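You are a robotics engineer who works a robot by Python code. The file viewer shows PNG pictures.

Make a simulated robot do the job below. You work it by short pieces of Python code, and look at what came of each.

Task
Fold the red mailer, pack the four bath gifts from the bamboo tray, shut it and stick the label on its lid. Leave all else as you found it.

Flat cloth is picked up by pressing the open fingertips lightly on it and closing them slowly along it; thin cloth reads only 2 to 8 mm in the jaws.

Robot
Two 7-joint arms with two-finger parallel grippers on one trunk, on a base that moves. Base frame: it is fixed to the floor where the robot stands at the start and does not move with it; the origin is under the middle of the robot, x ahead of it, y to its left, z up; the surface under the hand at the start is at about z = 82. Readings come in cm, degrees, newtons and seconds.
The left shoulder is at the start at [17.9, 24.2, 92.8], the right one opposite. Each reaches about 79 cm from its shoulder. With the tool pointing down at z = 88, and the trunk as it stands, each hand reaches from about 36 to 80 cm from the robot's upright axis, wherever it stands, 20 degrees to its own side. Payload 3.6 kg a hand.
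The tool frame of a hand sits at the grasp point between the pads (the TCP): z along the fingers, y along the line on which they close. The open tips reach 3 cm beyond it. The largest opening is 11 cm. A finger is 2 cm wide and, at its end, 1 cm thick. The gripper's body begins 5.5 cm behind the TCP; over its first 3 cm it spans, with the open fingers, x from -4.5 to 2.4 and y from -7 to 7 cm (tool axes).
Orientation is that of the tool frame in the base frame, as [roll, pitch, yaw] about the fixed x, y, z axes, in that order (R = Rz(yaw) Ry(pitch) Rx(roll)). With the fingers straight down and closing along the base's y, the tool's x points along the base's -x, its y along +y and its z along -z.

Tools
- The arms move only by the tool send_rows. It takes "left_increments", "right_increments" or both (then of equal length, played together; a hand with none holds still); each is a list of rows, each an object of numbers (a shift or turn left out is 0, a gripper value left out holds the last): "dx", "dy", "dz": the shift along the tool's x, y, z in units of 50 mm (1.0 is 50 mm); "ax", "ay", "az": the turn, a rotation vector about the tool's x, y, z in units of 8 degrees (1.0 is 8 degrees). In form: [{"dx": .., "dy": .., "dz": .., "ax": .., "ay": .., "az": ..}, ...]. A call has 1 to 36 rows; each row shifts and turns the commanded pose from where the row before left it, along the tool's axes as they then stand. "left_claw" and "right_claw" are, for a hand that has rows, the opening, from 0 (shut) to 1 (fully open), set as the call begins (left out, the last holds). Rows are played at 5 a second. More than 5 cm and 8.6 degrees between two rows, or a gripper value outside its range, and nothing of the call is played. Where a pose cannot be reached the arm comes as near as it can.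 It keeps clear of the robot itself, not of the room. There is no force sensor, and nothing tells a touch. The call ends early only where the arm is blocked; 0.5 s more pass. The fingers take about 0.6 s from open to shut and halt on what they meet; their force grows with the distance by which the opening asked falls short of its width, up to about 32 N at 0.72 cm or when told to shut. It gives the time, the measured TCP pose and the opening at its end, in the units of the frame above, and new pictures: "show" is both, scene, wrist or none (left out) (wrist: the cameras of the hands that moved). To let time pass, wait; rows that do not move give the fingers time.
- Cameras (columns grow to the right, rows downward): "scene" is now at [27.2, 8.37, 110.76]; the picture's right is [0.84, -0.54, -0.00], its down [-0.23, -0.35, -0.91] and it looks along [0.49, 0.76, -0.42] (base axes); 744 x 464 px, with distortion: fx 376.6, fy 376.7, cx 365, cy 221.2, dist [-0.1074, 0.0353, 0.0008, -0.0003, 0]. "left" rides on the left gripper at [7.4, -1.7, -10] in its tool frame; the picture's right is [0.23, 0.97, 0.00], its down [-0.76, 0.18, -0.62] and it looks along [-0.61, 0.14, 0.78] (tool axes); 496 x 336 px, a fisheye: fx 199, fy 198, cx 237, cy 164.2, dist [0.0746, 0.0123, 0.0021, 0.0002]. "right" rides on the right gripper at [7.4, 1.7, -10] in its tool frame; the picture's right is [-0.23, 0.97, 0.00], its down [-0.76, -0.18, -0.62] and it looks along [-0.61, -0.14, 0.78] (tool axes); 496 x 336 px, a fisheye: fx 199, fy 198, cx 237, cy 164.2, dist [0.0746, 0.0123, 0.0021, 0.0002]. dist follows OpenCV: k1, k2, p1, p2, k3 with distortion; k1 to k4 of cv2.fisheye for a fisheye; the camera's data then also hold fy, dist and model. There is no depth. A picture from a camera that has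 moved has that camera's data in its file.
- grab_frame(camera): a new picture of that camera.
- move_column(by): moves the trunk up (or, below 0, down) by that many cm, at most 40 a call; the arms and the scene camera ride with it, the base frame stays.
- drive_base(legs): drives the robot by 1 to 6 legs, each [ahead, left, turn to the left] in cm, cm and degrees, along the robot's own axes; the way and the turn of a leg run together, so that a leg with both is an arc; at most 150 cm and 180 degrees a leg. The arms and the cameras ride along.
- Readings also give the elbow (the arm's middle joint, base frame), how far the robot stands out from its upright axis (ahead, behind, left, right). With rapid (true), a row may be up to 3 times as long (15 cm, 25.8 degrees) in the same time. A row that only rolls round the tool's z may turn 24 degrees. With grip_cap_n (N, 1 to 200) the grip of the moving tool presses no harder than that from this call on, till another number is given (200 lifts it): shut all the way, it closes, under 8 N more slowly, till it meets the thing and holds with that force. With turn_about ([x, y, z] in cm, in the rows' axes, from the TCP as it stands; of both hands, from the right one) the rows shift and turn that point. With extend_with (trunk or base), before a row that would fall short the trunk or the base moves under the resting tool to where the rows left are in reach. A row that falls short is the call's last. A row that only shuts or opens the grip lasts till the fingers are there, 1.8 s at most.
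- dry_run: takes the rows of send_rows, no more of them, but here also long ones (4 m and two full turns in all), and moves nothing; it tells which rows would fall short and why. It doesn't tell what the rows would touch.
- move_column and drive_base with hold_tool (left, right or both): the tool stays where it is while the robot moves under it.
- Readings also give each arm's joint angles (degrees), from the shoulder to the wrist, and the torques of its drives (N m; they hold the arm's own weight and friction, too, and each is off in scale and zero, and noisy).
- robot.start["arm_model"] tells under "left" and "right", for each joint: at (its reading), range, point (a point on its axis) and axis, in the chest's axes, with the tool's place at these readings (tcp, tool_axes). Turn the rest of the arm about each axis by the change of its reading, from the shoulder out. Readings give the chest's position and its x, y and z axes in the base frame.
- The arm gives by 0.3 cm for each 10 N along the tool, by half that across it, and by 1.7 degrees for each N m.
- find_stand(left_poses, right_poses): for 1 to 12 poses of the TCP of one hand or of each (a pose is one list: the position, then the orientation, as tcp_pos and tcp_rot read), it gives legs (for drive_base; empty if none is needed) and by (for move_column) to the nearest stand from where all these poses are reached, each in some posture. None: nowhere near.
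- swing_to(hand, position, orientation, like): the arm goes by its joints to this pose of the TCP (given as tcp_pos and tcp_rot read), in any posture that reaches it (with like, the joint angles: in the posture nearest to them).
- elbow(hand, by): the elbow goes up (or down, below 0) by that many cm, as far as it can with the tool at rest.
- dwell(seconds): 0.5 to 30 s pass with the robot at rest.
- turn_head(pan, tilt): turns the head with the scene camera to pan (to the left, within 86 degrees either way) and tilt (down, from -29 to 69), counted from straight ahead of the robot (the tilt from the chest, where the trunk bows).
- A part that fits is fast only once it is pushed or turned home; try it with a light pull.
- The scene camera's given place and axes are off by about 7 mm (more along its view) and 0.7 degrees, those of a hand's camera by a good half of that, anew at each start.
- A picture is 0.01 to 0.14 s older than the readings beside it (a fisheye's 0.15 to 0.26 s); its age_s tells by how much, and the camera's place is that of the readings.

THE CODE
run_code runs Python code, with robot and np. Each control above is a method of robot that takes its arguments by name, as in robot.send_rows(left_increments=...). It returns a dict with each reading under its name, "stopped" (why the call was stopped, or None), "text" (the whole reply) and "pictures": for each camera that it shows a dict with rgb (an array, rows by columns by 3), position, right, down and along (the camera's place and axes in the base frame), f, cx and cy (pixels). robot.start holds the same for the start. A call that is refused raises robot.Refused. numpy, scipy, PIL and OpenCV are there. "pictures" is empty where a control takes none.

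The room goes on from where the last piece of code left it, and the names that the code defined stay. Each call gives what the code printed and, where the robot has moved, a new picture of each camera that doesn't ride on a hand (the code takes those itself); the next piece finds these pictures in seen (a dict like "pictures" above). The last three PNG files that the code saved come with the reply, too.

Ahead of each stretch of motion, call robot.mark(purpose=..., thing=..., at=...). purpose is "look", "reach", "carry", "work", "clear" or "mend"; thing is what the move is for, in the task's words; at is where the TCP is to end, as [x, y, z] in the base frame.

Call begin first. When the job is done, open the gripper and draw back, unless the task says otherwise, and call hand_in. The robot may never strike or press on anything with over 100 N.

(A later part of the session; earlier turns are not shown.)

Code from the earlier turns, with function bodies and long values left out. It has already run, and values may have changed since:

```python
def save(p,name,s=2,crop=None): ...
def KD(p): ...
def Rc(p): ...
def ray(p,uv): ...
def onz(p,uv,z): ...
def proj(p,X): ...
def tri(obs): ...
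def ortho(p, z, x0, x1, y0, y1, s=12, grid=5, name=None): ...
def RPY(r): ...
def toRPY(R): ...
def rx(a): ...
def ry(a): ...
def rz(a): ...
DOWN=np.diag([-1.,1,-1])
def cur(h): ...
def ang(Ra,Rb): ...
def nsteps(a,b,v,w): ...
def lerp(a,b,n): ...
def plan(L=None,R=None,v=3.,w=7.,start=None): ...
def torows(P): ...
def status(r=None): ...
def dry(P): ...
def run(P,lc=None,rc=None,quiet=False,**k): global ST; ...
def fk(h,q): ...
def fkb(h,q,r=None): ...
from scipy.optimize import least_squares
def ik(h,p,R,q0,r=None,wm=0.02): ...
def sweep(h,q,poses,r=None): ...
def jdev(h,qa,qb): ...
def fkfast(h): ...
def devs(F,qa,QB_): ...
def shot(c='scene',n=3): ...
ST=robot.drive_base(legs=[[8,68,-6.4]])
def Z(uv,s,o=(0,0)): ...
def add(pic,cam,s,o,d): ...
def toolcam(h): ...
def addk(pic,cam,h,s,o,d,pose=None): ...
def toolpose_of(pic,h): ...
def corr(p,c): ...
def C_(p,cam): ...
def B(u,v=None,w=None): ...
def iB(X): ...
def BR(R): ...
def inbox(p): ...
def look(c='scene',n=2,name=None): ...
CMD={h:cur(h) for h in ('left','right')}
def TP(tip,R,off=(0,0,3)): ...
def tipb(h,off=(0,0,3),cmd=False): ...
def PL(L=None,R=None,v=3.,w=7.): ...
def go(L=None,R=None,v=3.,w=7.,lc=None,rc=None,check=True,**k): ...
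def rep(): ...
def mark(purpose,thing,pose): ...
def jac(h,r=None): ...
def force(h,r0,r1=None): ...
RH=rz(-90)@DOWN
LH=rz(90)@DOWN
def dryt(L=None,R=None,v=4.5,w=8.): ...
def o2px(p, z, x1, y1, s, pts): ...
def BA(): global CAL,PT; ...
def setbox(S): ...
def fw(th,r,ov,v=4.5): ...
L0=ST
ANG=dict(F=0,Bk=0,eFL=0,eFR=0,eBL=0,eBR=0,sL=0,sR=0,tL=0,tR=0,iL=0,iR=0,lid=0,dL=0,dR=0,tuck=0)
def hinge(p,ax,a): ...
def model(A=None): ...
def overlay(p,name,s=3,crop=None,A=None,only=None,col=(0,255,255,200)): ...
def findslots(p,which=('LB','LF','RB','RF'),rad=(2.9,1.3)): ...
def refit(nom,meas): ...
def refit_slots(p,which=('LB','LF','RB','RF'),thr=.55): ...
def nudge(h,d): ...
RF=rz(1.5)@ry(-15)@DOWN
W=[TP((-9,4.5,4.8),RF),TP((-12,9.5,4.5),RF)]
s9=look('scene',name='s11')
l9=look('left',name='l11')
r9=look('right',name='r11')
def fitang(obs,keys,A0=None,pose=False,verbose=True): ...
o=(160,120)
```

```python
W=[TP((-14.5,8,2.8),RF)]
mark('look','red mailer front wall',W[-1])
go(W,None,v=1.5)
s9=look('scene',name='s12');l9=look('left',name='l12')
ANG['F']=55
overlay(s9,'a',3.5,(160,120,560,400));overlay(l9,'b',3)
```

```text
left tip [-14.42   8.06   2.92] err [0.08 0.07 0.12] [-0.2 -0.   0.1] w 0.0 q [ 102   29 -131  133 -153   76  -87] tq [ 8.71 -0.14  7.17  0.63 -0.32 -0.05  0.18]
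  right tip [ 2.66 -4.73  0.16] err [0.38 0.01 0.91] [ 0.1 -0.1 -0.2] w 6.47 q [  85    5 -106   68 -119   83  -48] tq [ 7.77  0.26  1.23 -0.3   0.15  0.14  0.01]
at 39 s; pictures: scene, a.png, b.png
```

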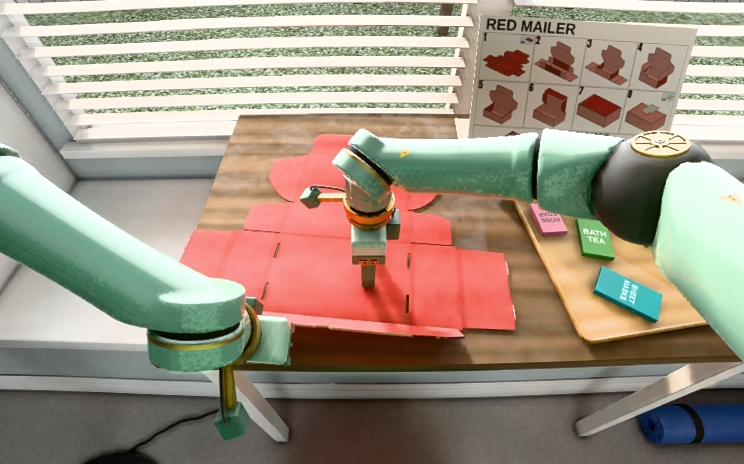

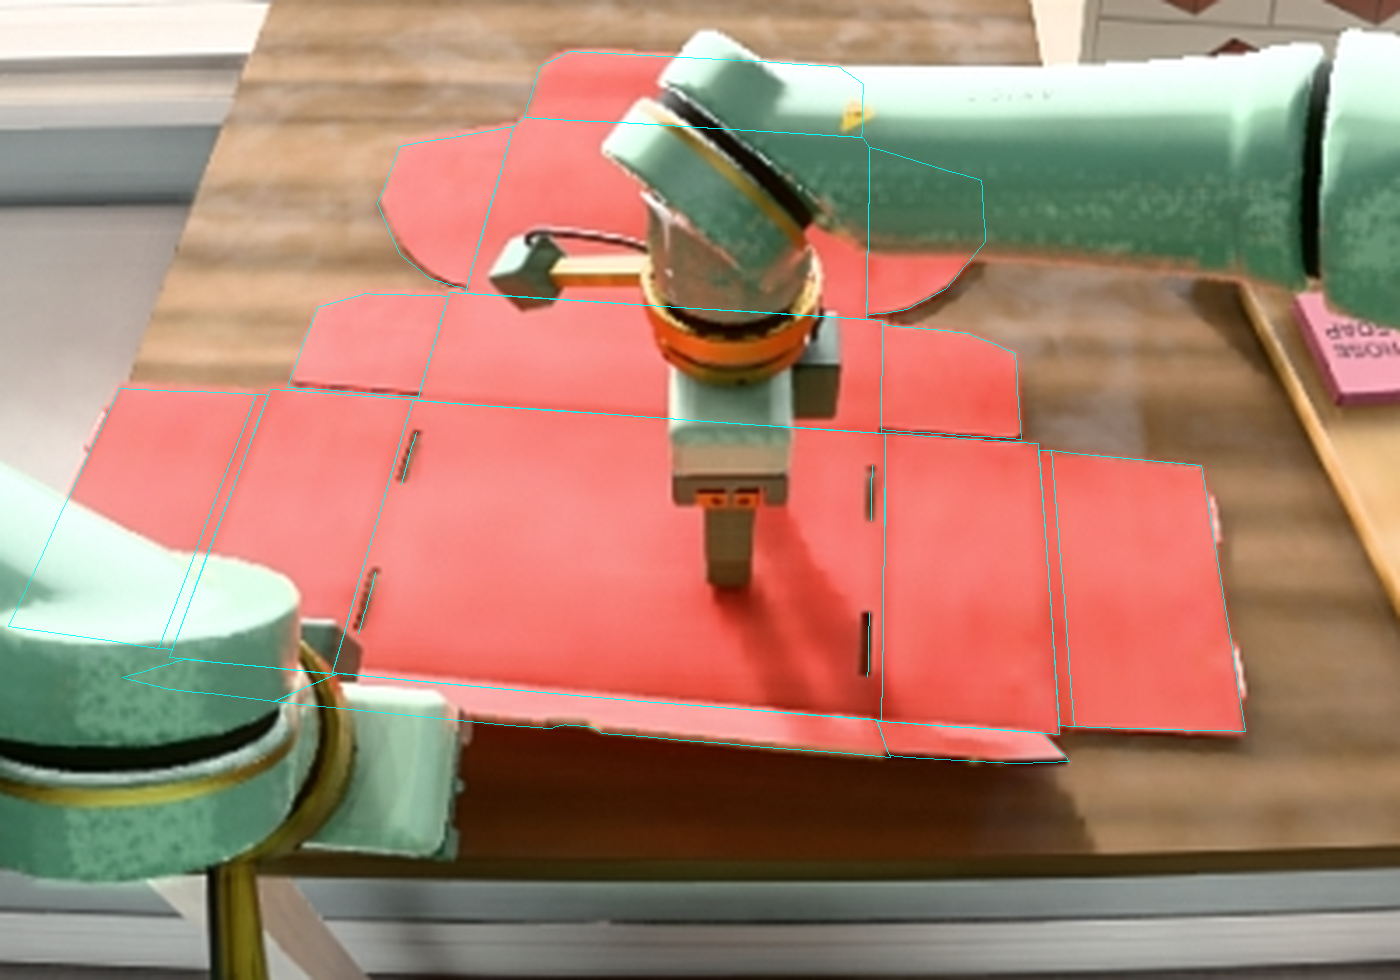

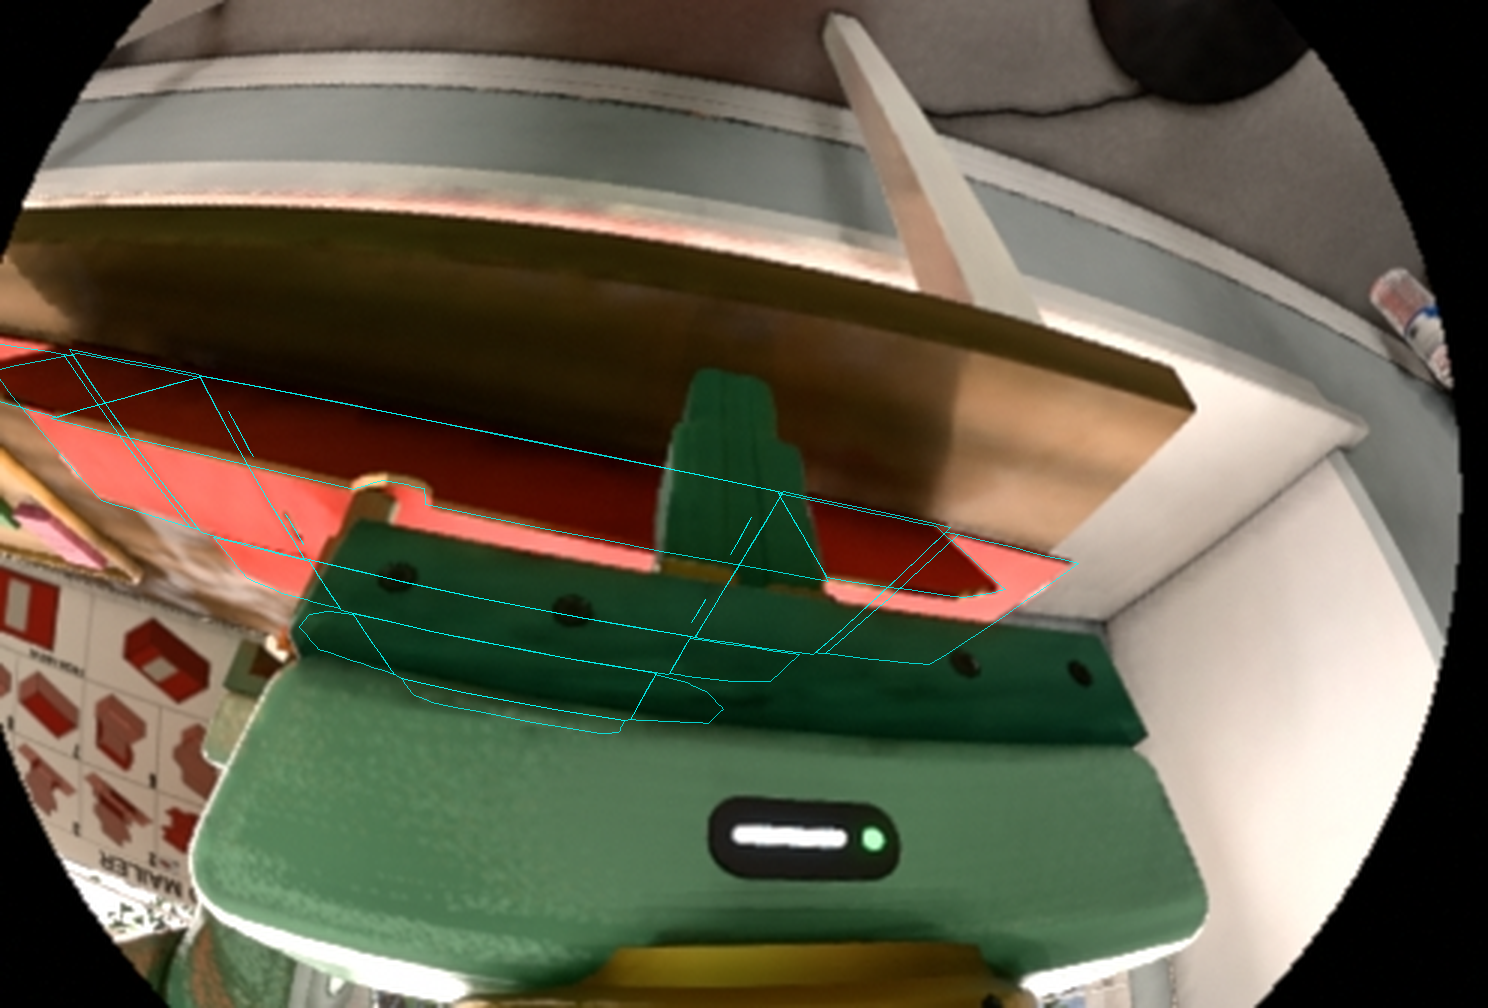

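```python
RF=rz(2)@ry(-15)@DOWN
def fw2(th,r,v=5,n=.25):
    a=np.radians(th);return TP((-7.7-r*np.cos(a)-n*np.sin(a),v,r*np.sin(a)-n*np.cos(a)),RF,(-1,0,3))
RHc=rz(3)@RH
mark('reach','red mailer',TP((4.4,-4.5,-.65),RHc))
go([TP((-13.5,6,4),RF),TP((-13,5,4.3),RF),TP((-12.6,5,4.5),RF)],[TP((2.6,-4.7,.7),RHc),TP((4.3,-4.5,.6),RHc),TP((4.3,-4.5,-.6),RHc)],v=[1.6,2,.7],rc=5/11)
L1=ST
W=[fw2(75,5.3),fw2(95,5.5),fw2(115,5.5),fw2(130,5.5),fw2(145,5.5)]
mark('work','red mailer front wall',W[-1])
go(W,None,v=1.6)
print(force('left',L1))
s9=look('scene',name='s13');l9=look('left',name='l13');r9=look('right',name='r13')
ANG['F']=145
overlay(s9,'a',3.5,(160,120,560,400));overlay(l9,'b',2);overlay(r9,'c',2)
```

```text
err right [ 0.24 -0.19  0.71] 0.1
  left tip [-12.6    4.94   4.55] err [-0.   -0.05  0.05] [-0.2 -0.   0.1] w 0.0 q [ 103   24 -126  129 -146   77  -89] tq [ 8.8   0.04  8.35 -0.48 -0.35 -0.14  0.09]
  right tip [ 4.57 -4.64  0.11] err [ 0.27 -0.14  0.71] [ 0.1 -0.1  0. ] w 4.94 q [  85    3 -106   61 -117   83  -52] tq [10.24 -0.05  2.39 -0.34 -0.08 -0.39  0.16]
  err left [-0.04  0.08  0.39] 0.3
  left tip [-4.36  5.02  3.49] err [-0.06  0.07  0.39] [-0.3  0.1  0. ] w 0.0 q [ 102   23 -124  112 -135   69 -102] tq [ 9.44 -0.31  7.47 -3.31 -1.43 -0.27  0.16]
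  right tip [ 4.58 -4.63  0.11] err [ 0.27 -0.13  0.71] [ 0.1 -0.2  0. ] w 4.94 q [  85    3 -106   61 -117   83  -52] tq [ 9.93 -0.64  2.43  0.18  0.24 -0.19  0.24]
[-8.04  1.29  6.53]
at 43 s; pictures: scene, a.png, b.png, c.png
```

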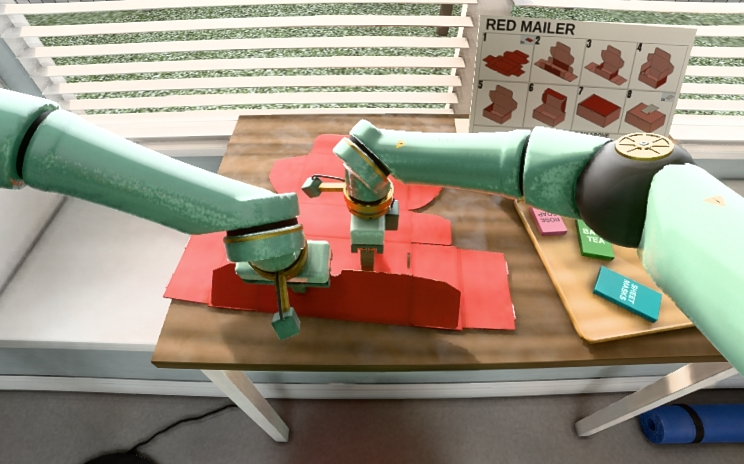

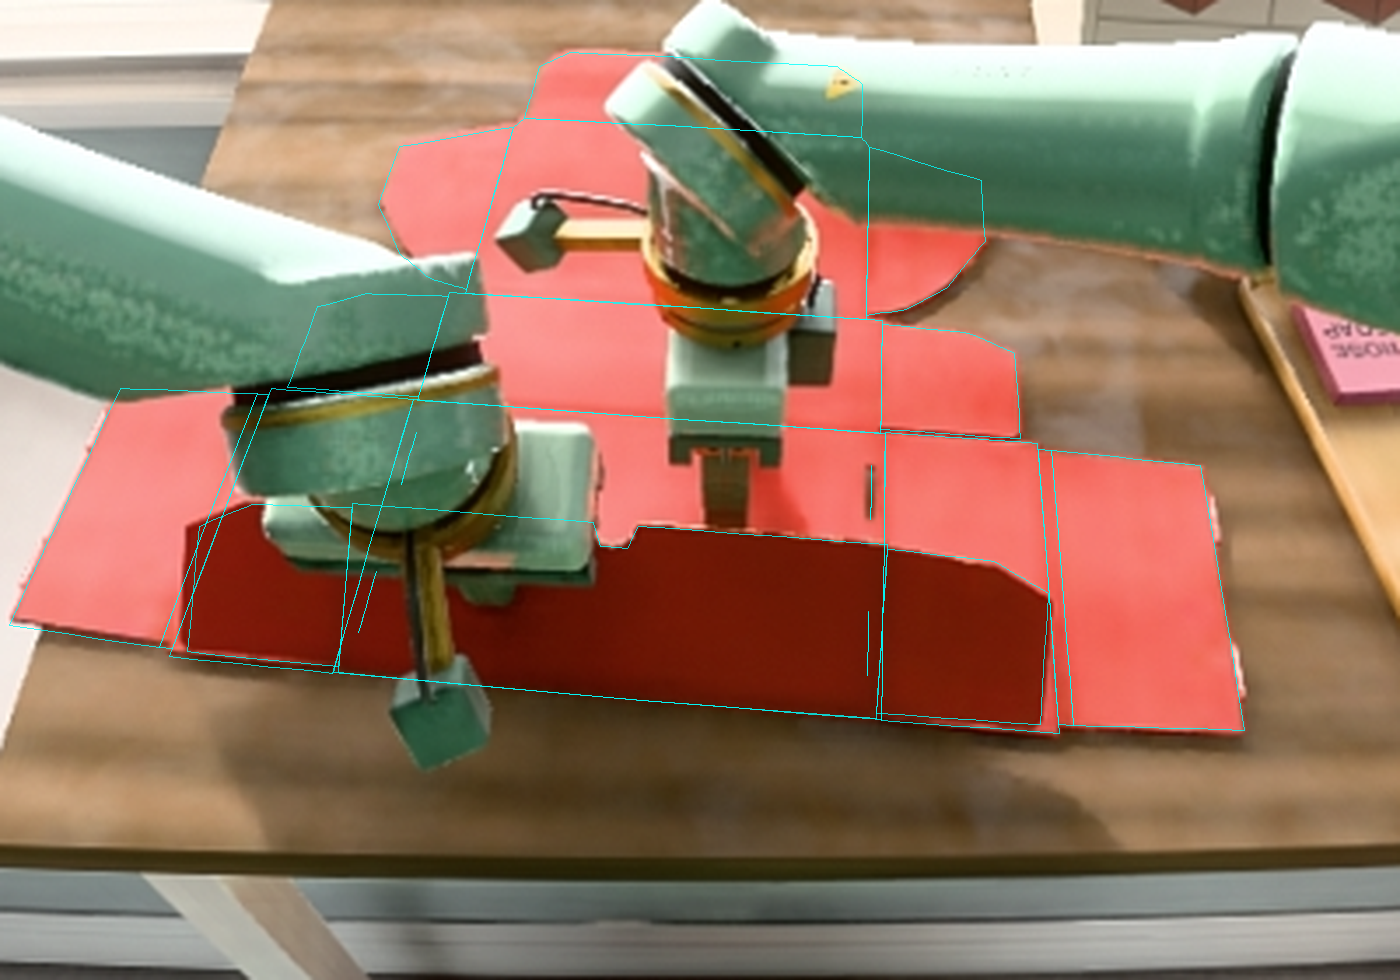

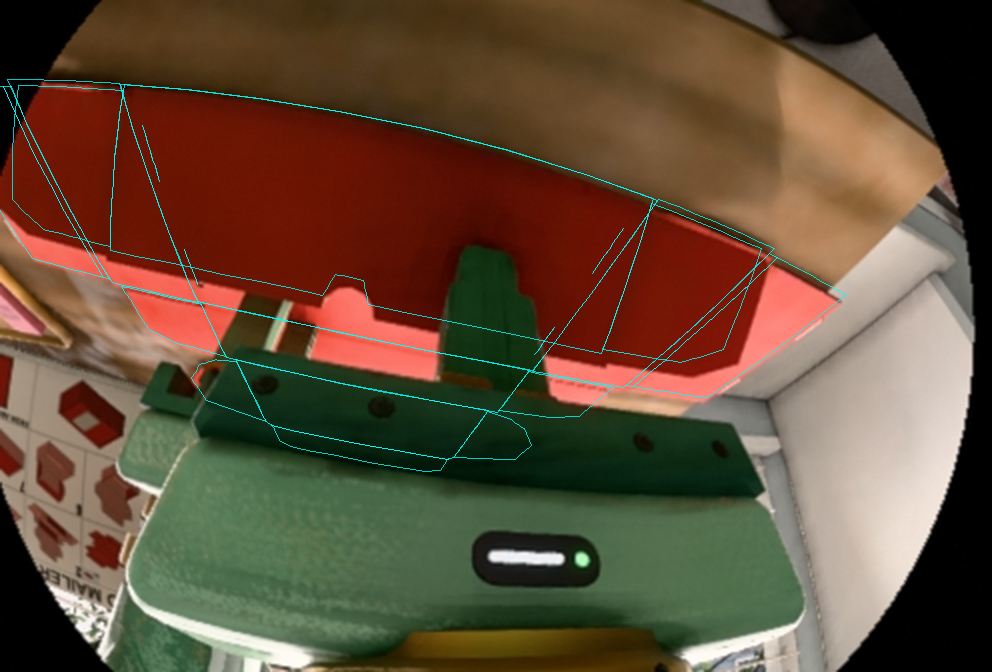

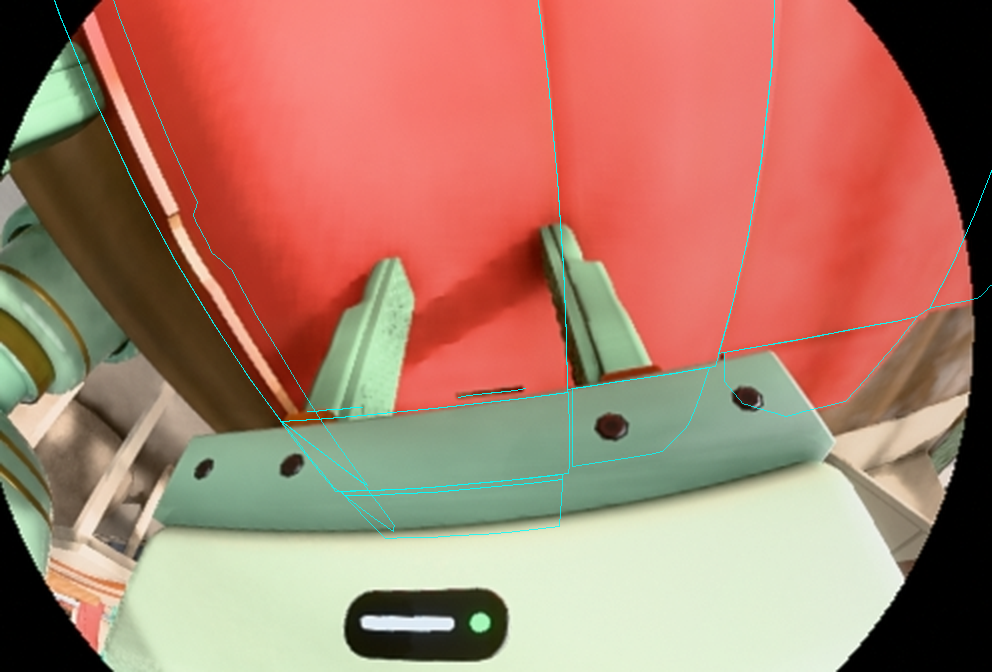

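```python
ST=robot.dwell(seconds=4);rep()
W=[fw2(120,5.5),fw2(95,5.5,7),TP((-13.5,13,3.5),RF)]
mark('reach','red mailer front left ear',W[-1])
go(W,None,v=[1.6,2,2.5])
s9=look('scene',name='s14');l9=look('left',name='l14')
ANG['F']=75
overlay(s9,'a',3.5,(160,120,560,400));overlay(l9,'b',3)
```

```text
left tip [-4.31  5.02  3.44] err [-0.    0.07  0.34] [-0.2  0.1  0.1] w 0.0 q [ 102   23 -124  112 -135   69 -102] tq [ 9.99  0.27  8.05 -2.63 -1.13 -0.22  0.16]
  right tip [ 4.58 -4.63  0.11] err [ 0.27 -0.13  0.71] [ 0.1 -0.2  0. ] w 4.94 q [  85    3 -106   61 -117   83  -52] tq [ 9.72 -0.59  2.53 -0.19  0.16 -0.15  0.14]
  left tip [-13.41  12.92   3.42] err [ 0.09 -0.07 -0.08] [-0.2 -0.   0.1] w 0.0 q [ 106   40 -135  134 -152   72  -94] tq [ 8.01 -1.1   7.72  0.16 -0.15 -0.06  0.13]
  right tip [ 4.58 -4.63  0.11] err [ 0.27 -0.13  0.71] [ 0.1 -0.2  0. ] w 4.94 q [  85    3 -106   61 -117   83  -52] tq [ 9.96 -0.3   2.45 -0.54 -0.1  -0.41  0.13]
at 49 s; pictures: scene, a.png, b.png
```

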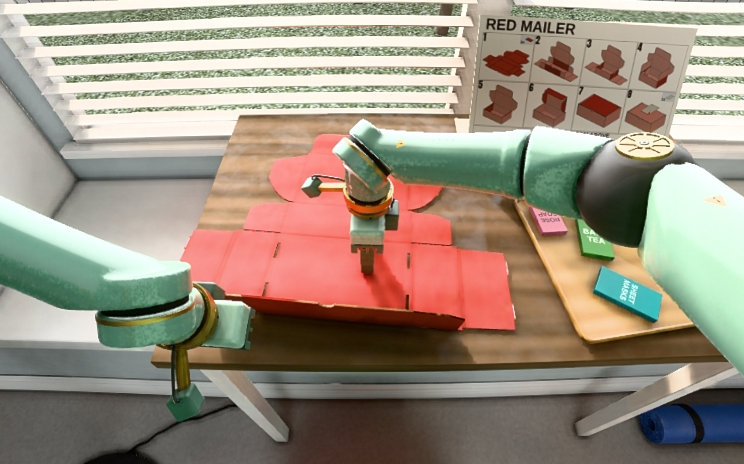

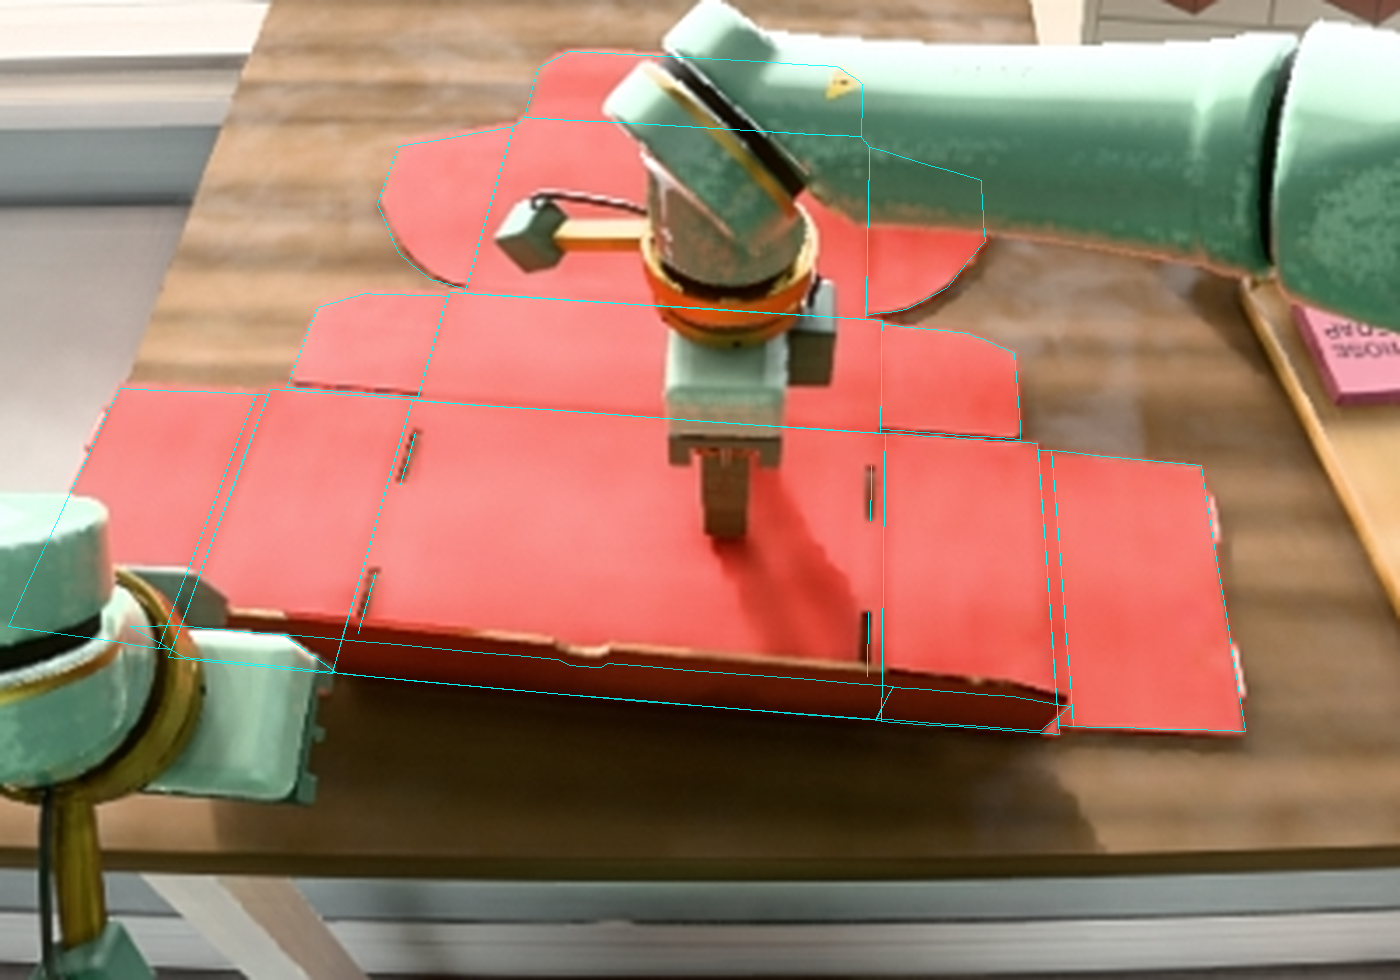

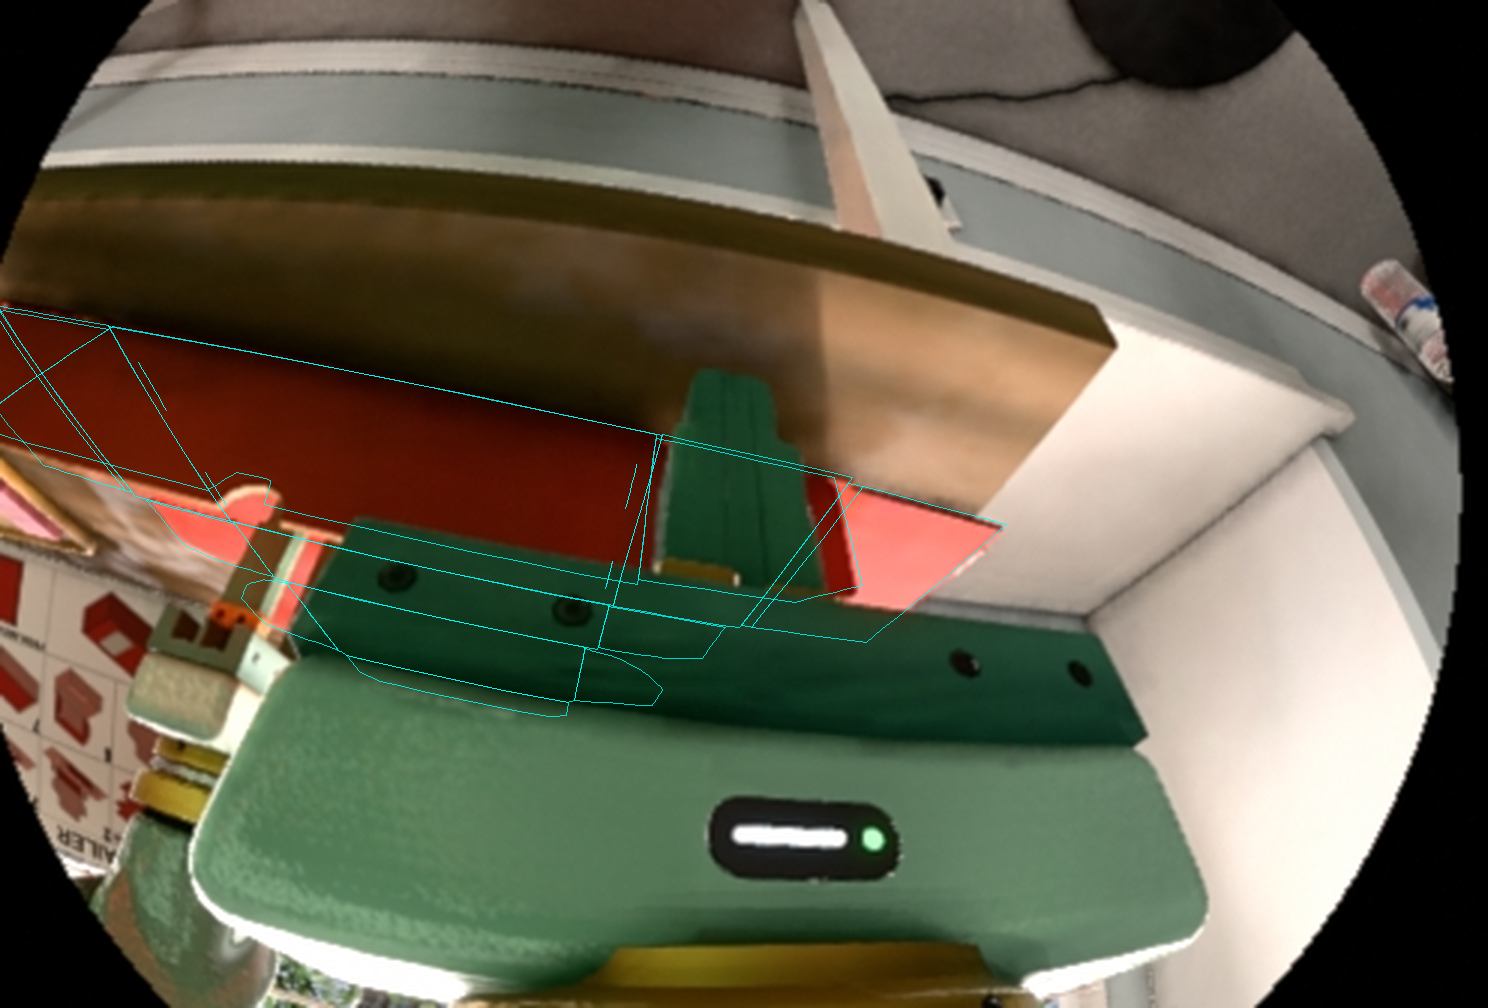

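```python
ANG['F']=81
def RLs(t): return rx(-t)@LH      # left hand, leaning outward by t
def RRs(t): return rx(t)@RH       # right hand, leaning outward by t
print(RLs(25)[:,0],RLs(25)[:,2],RRs(45)[:,0],RRs(45)[:,2])
Rh=RRs(45)
hold=TP((0,15.3,-0.5),Rh,(-1,0,3))
WR=[TP((4,-4,1.2),RRs(3)),TP((1,6,3),RRs(25)),TP((0,15.3,.7),Rh,(-1,0,3))]
WL=[TP((-13,22,4),rx(-8)@ry(-8)@rz(35)@DOWN),TP((-6,31,3),rx(-20)@rz(75)@DOWN),TP((-1,29.3,0),RLs(25),(1,0,1.8))]
print(dryt(WL,WR))
mark('reach','red mailer left side flap',WL[-1])
go(WL,WR,v=3.2,rc=6/11)
R1=ST;L1=ST
mark('work','red mailer left side flap',hold)
go(None,[hold],v=.6)
print(tipb('right',(-1,0,3)),force('right',R1))
s9=look('scene',name='s15');l9=look('left',name='l15');r9=look('right',name='r15')
overlay(s9,'a',3.5,(100,120,500,400));overlay(l9,'b',3);overlay(r9,'c',3)
```

```text
[-0.   -0.91  0.42] [ 0.   -0.42 -0.91] [-0.    0.71  0.71] [ 0.    0.71 -0.71]
(14, 'every row is in reach')
  left tip [-0.93 29.74 -1.42] err [0.07 0.06 0.08] [-0.3  0.  -0.2] w 0.0 q [  83   53 -109   69  -75   66 -113] tq [10.28  2.05  8.47 -1.5   0.35 -0.06  0.15]
  right tip [ 0.11 15.86  1.46] err [ 0.11 -0.14  0.06] [-0.2 -0.2  0.3] w 5.94 q [  65   -4  -83   56 -108   48  -51] tq [13.67 -3.49  5.11  2.58  0.13 -0.5   0.17]
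  err right [ 0.07 -0.12  0.55] 0.5
  left tip [-0.93 29.75 -1.4 ] err [0.06 0.06 0.1 ] [-0.2 -0.2 -0.1] w 0.0 q [  82   53 -109   69  -75   66 -113] tq [ 9.68  1.34  8.79 -1.88  0.49  0.04  0.09]
  right tip [ 0.08 15.92  0.77] err [ 0.09 -0.1   0.55] [ 0.4 -0.1  0.2] w 5.95 q [  64   -5  -82   54 -107   47  -53] tq [ 9.57 -0.51  1.17  0.04 -0.69  0.15  0.09]
[ 0.08 15.22  0.06] [-0.36  0.89 10.54]
at 54 s; pictures: scene, a.png, b.png, c.png
```

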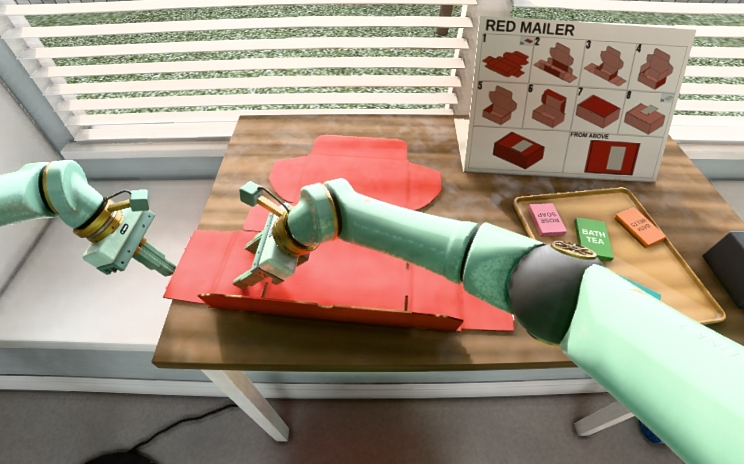

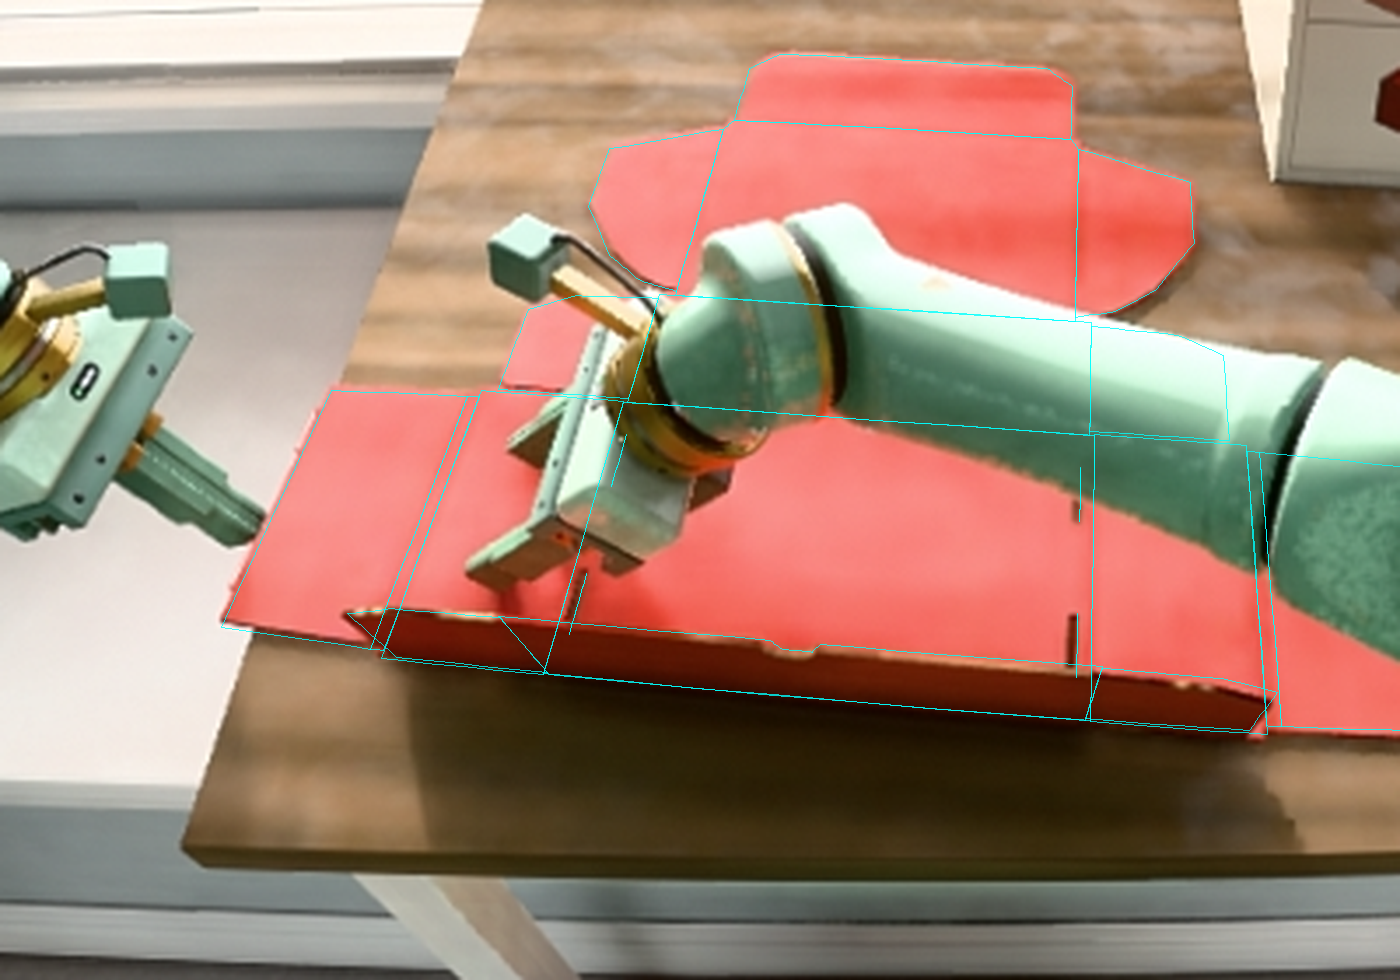

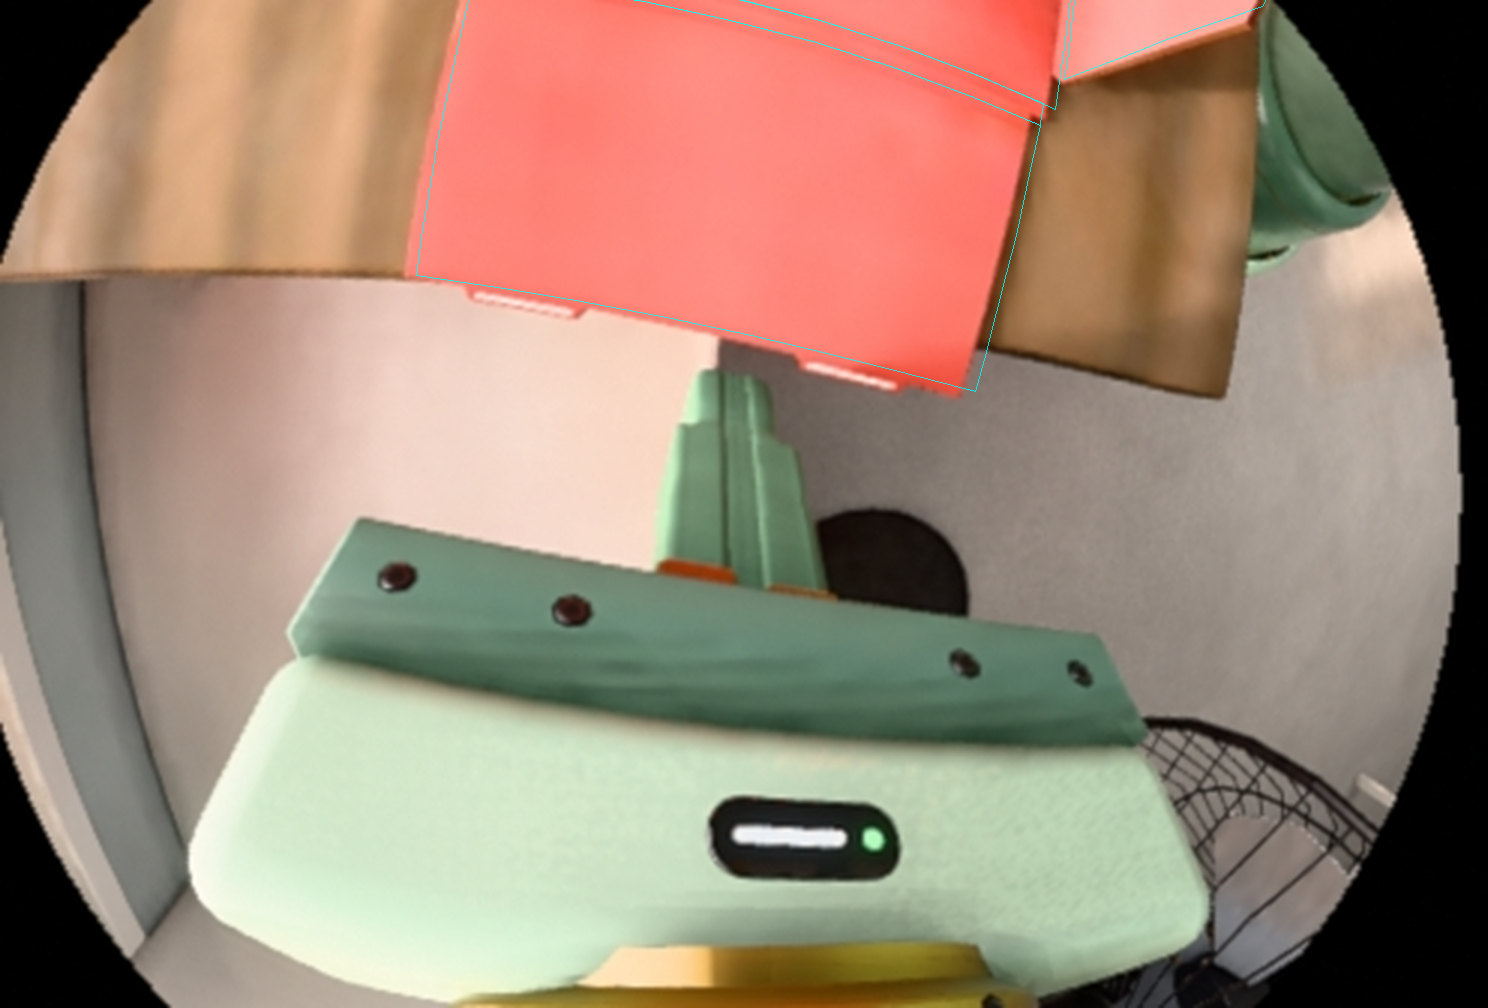

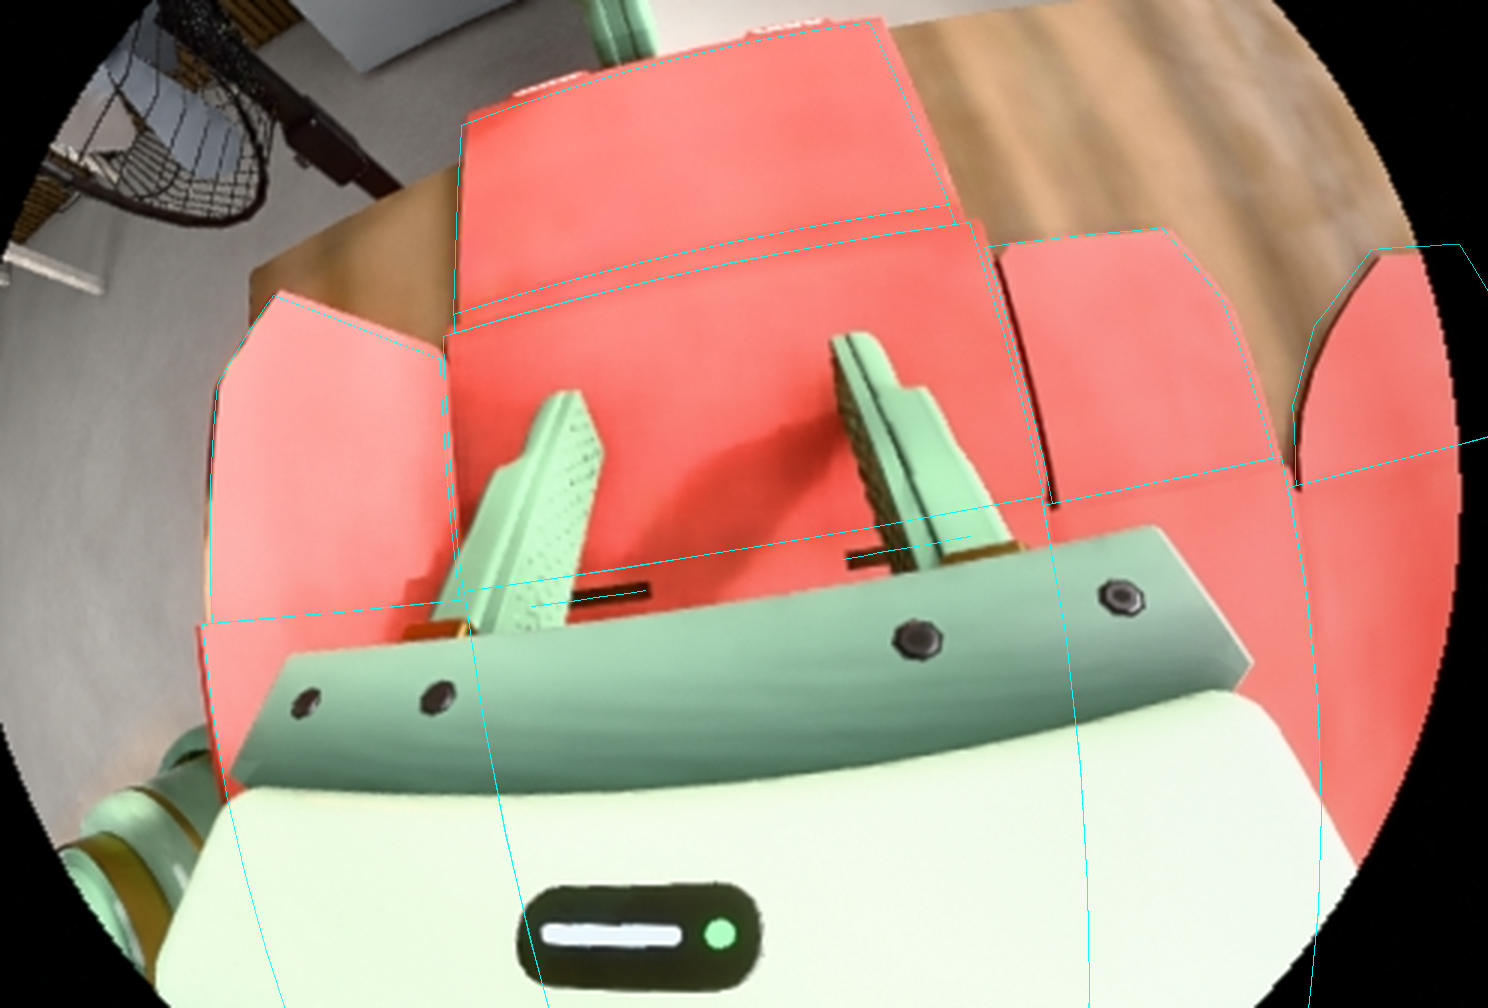

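```python
refit([(4.08,-11.45),(0,25)],[(4.1,-11.45),(0.2,25.03)])
def rollpt(psi,r,n=0):
    a=np.radians(psi);return np.array([19.75+.65*np.cos(a/2)+r*np.cos(a)+n*np.sin(a),.65*np.sin(a/2)+r*np.sin(a)-n*np.cos(a)])
def rl(psi,r,ov,t,u=-.5,n=.15):
    e=rollpt(psi,r,n);return TP((u,e[0],e[1]),RLs(t),(1,0,3-ov))
W=[rl(0,7.9,1.2,25),rl(0,7.45,1.2,25),rl(6,7.3,1.35,25),rl(14,7.25,1.5,27),rl(25,7.25,1.7,30),rl(40,7.3,1.9,32),rl(55,7.4,1.9,33)]
mark('work','red mailer left roll-over crease',W[-1])
go(W,[nudge('right',(0,0,-.2))],v=[1,.5,.7,1,1.3,1.5,1.5])
print(force('left',L1),force('right',R1))
s9=look('scene',name='s16');l9=look('left',name='l16');r9=look('right',name='r16')
ANG['tL']=27;ANG['iL']=28
overlay(s9,'a',3.5,(100,120,500,400));overlay(l9,'b',2.5);overlay(r9,'c',2.5)
```

```text
shift [0.08 0.03] turn -0.28 resid 0.01
  err right [ 0.07 -0.13  0.73] 0.5
  left tip [-0.39 24.46  4.2 ] err [ 0.11 -0.03  0.06] [-0.1  0.1  0.2] w 0.0 q [  88   55 -109   77  -70   69 -109] tq [ 9.88  0.95 10.37 -1.02  1.1   0.15  0.07]
  right tip [-0.07 15.89  0.76] err [ 0.09 -0.11  0.73] [ 0.5 -0.1  0.2] w 5.95 q [  64   -5  -82   54 -107   47  -53] tq [ 8.05 -0.08  0.   -0.55 -0.93  0.36  0.07]
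[-1.03  2.66 -0.53] [-0.3   0.2  14.14]
at 56 s; pictures: scene, a.png, b.png, c.png
```

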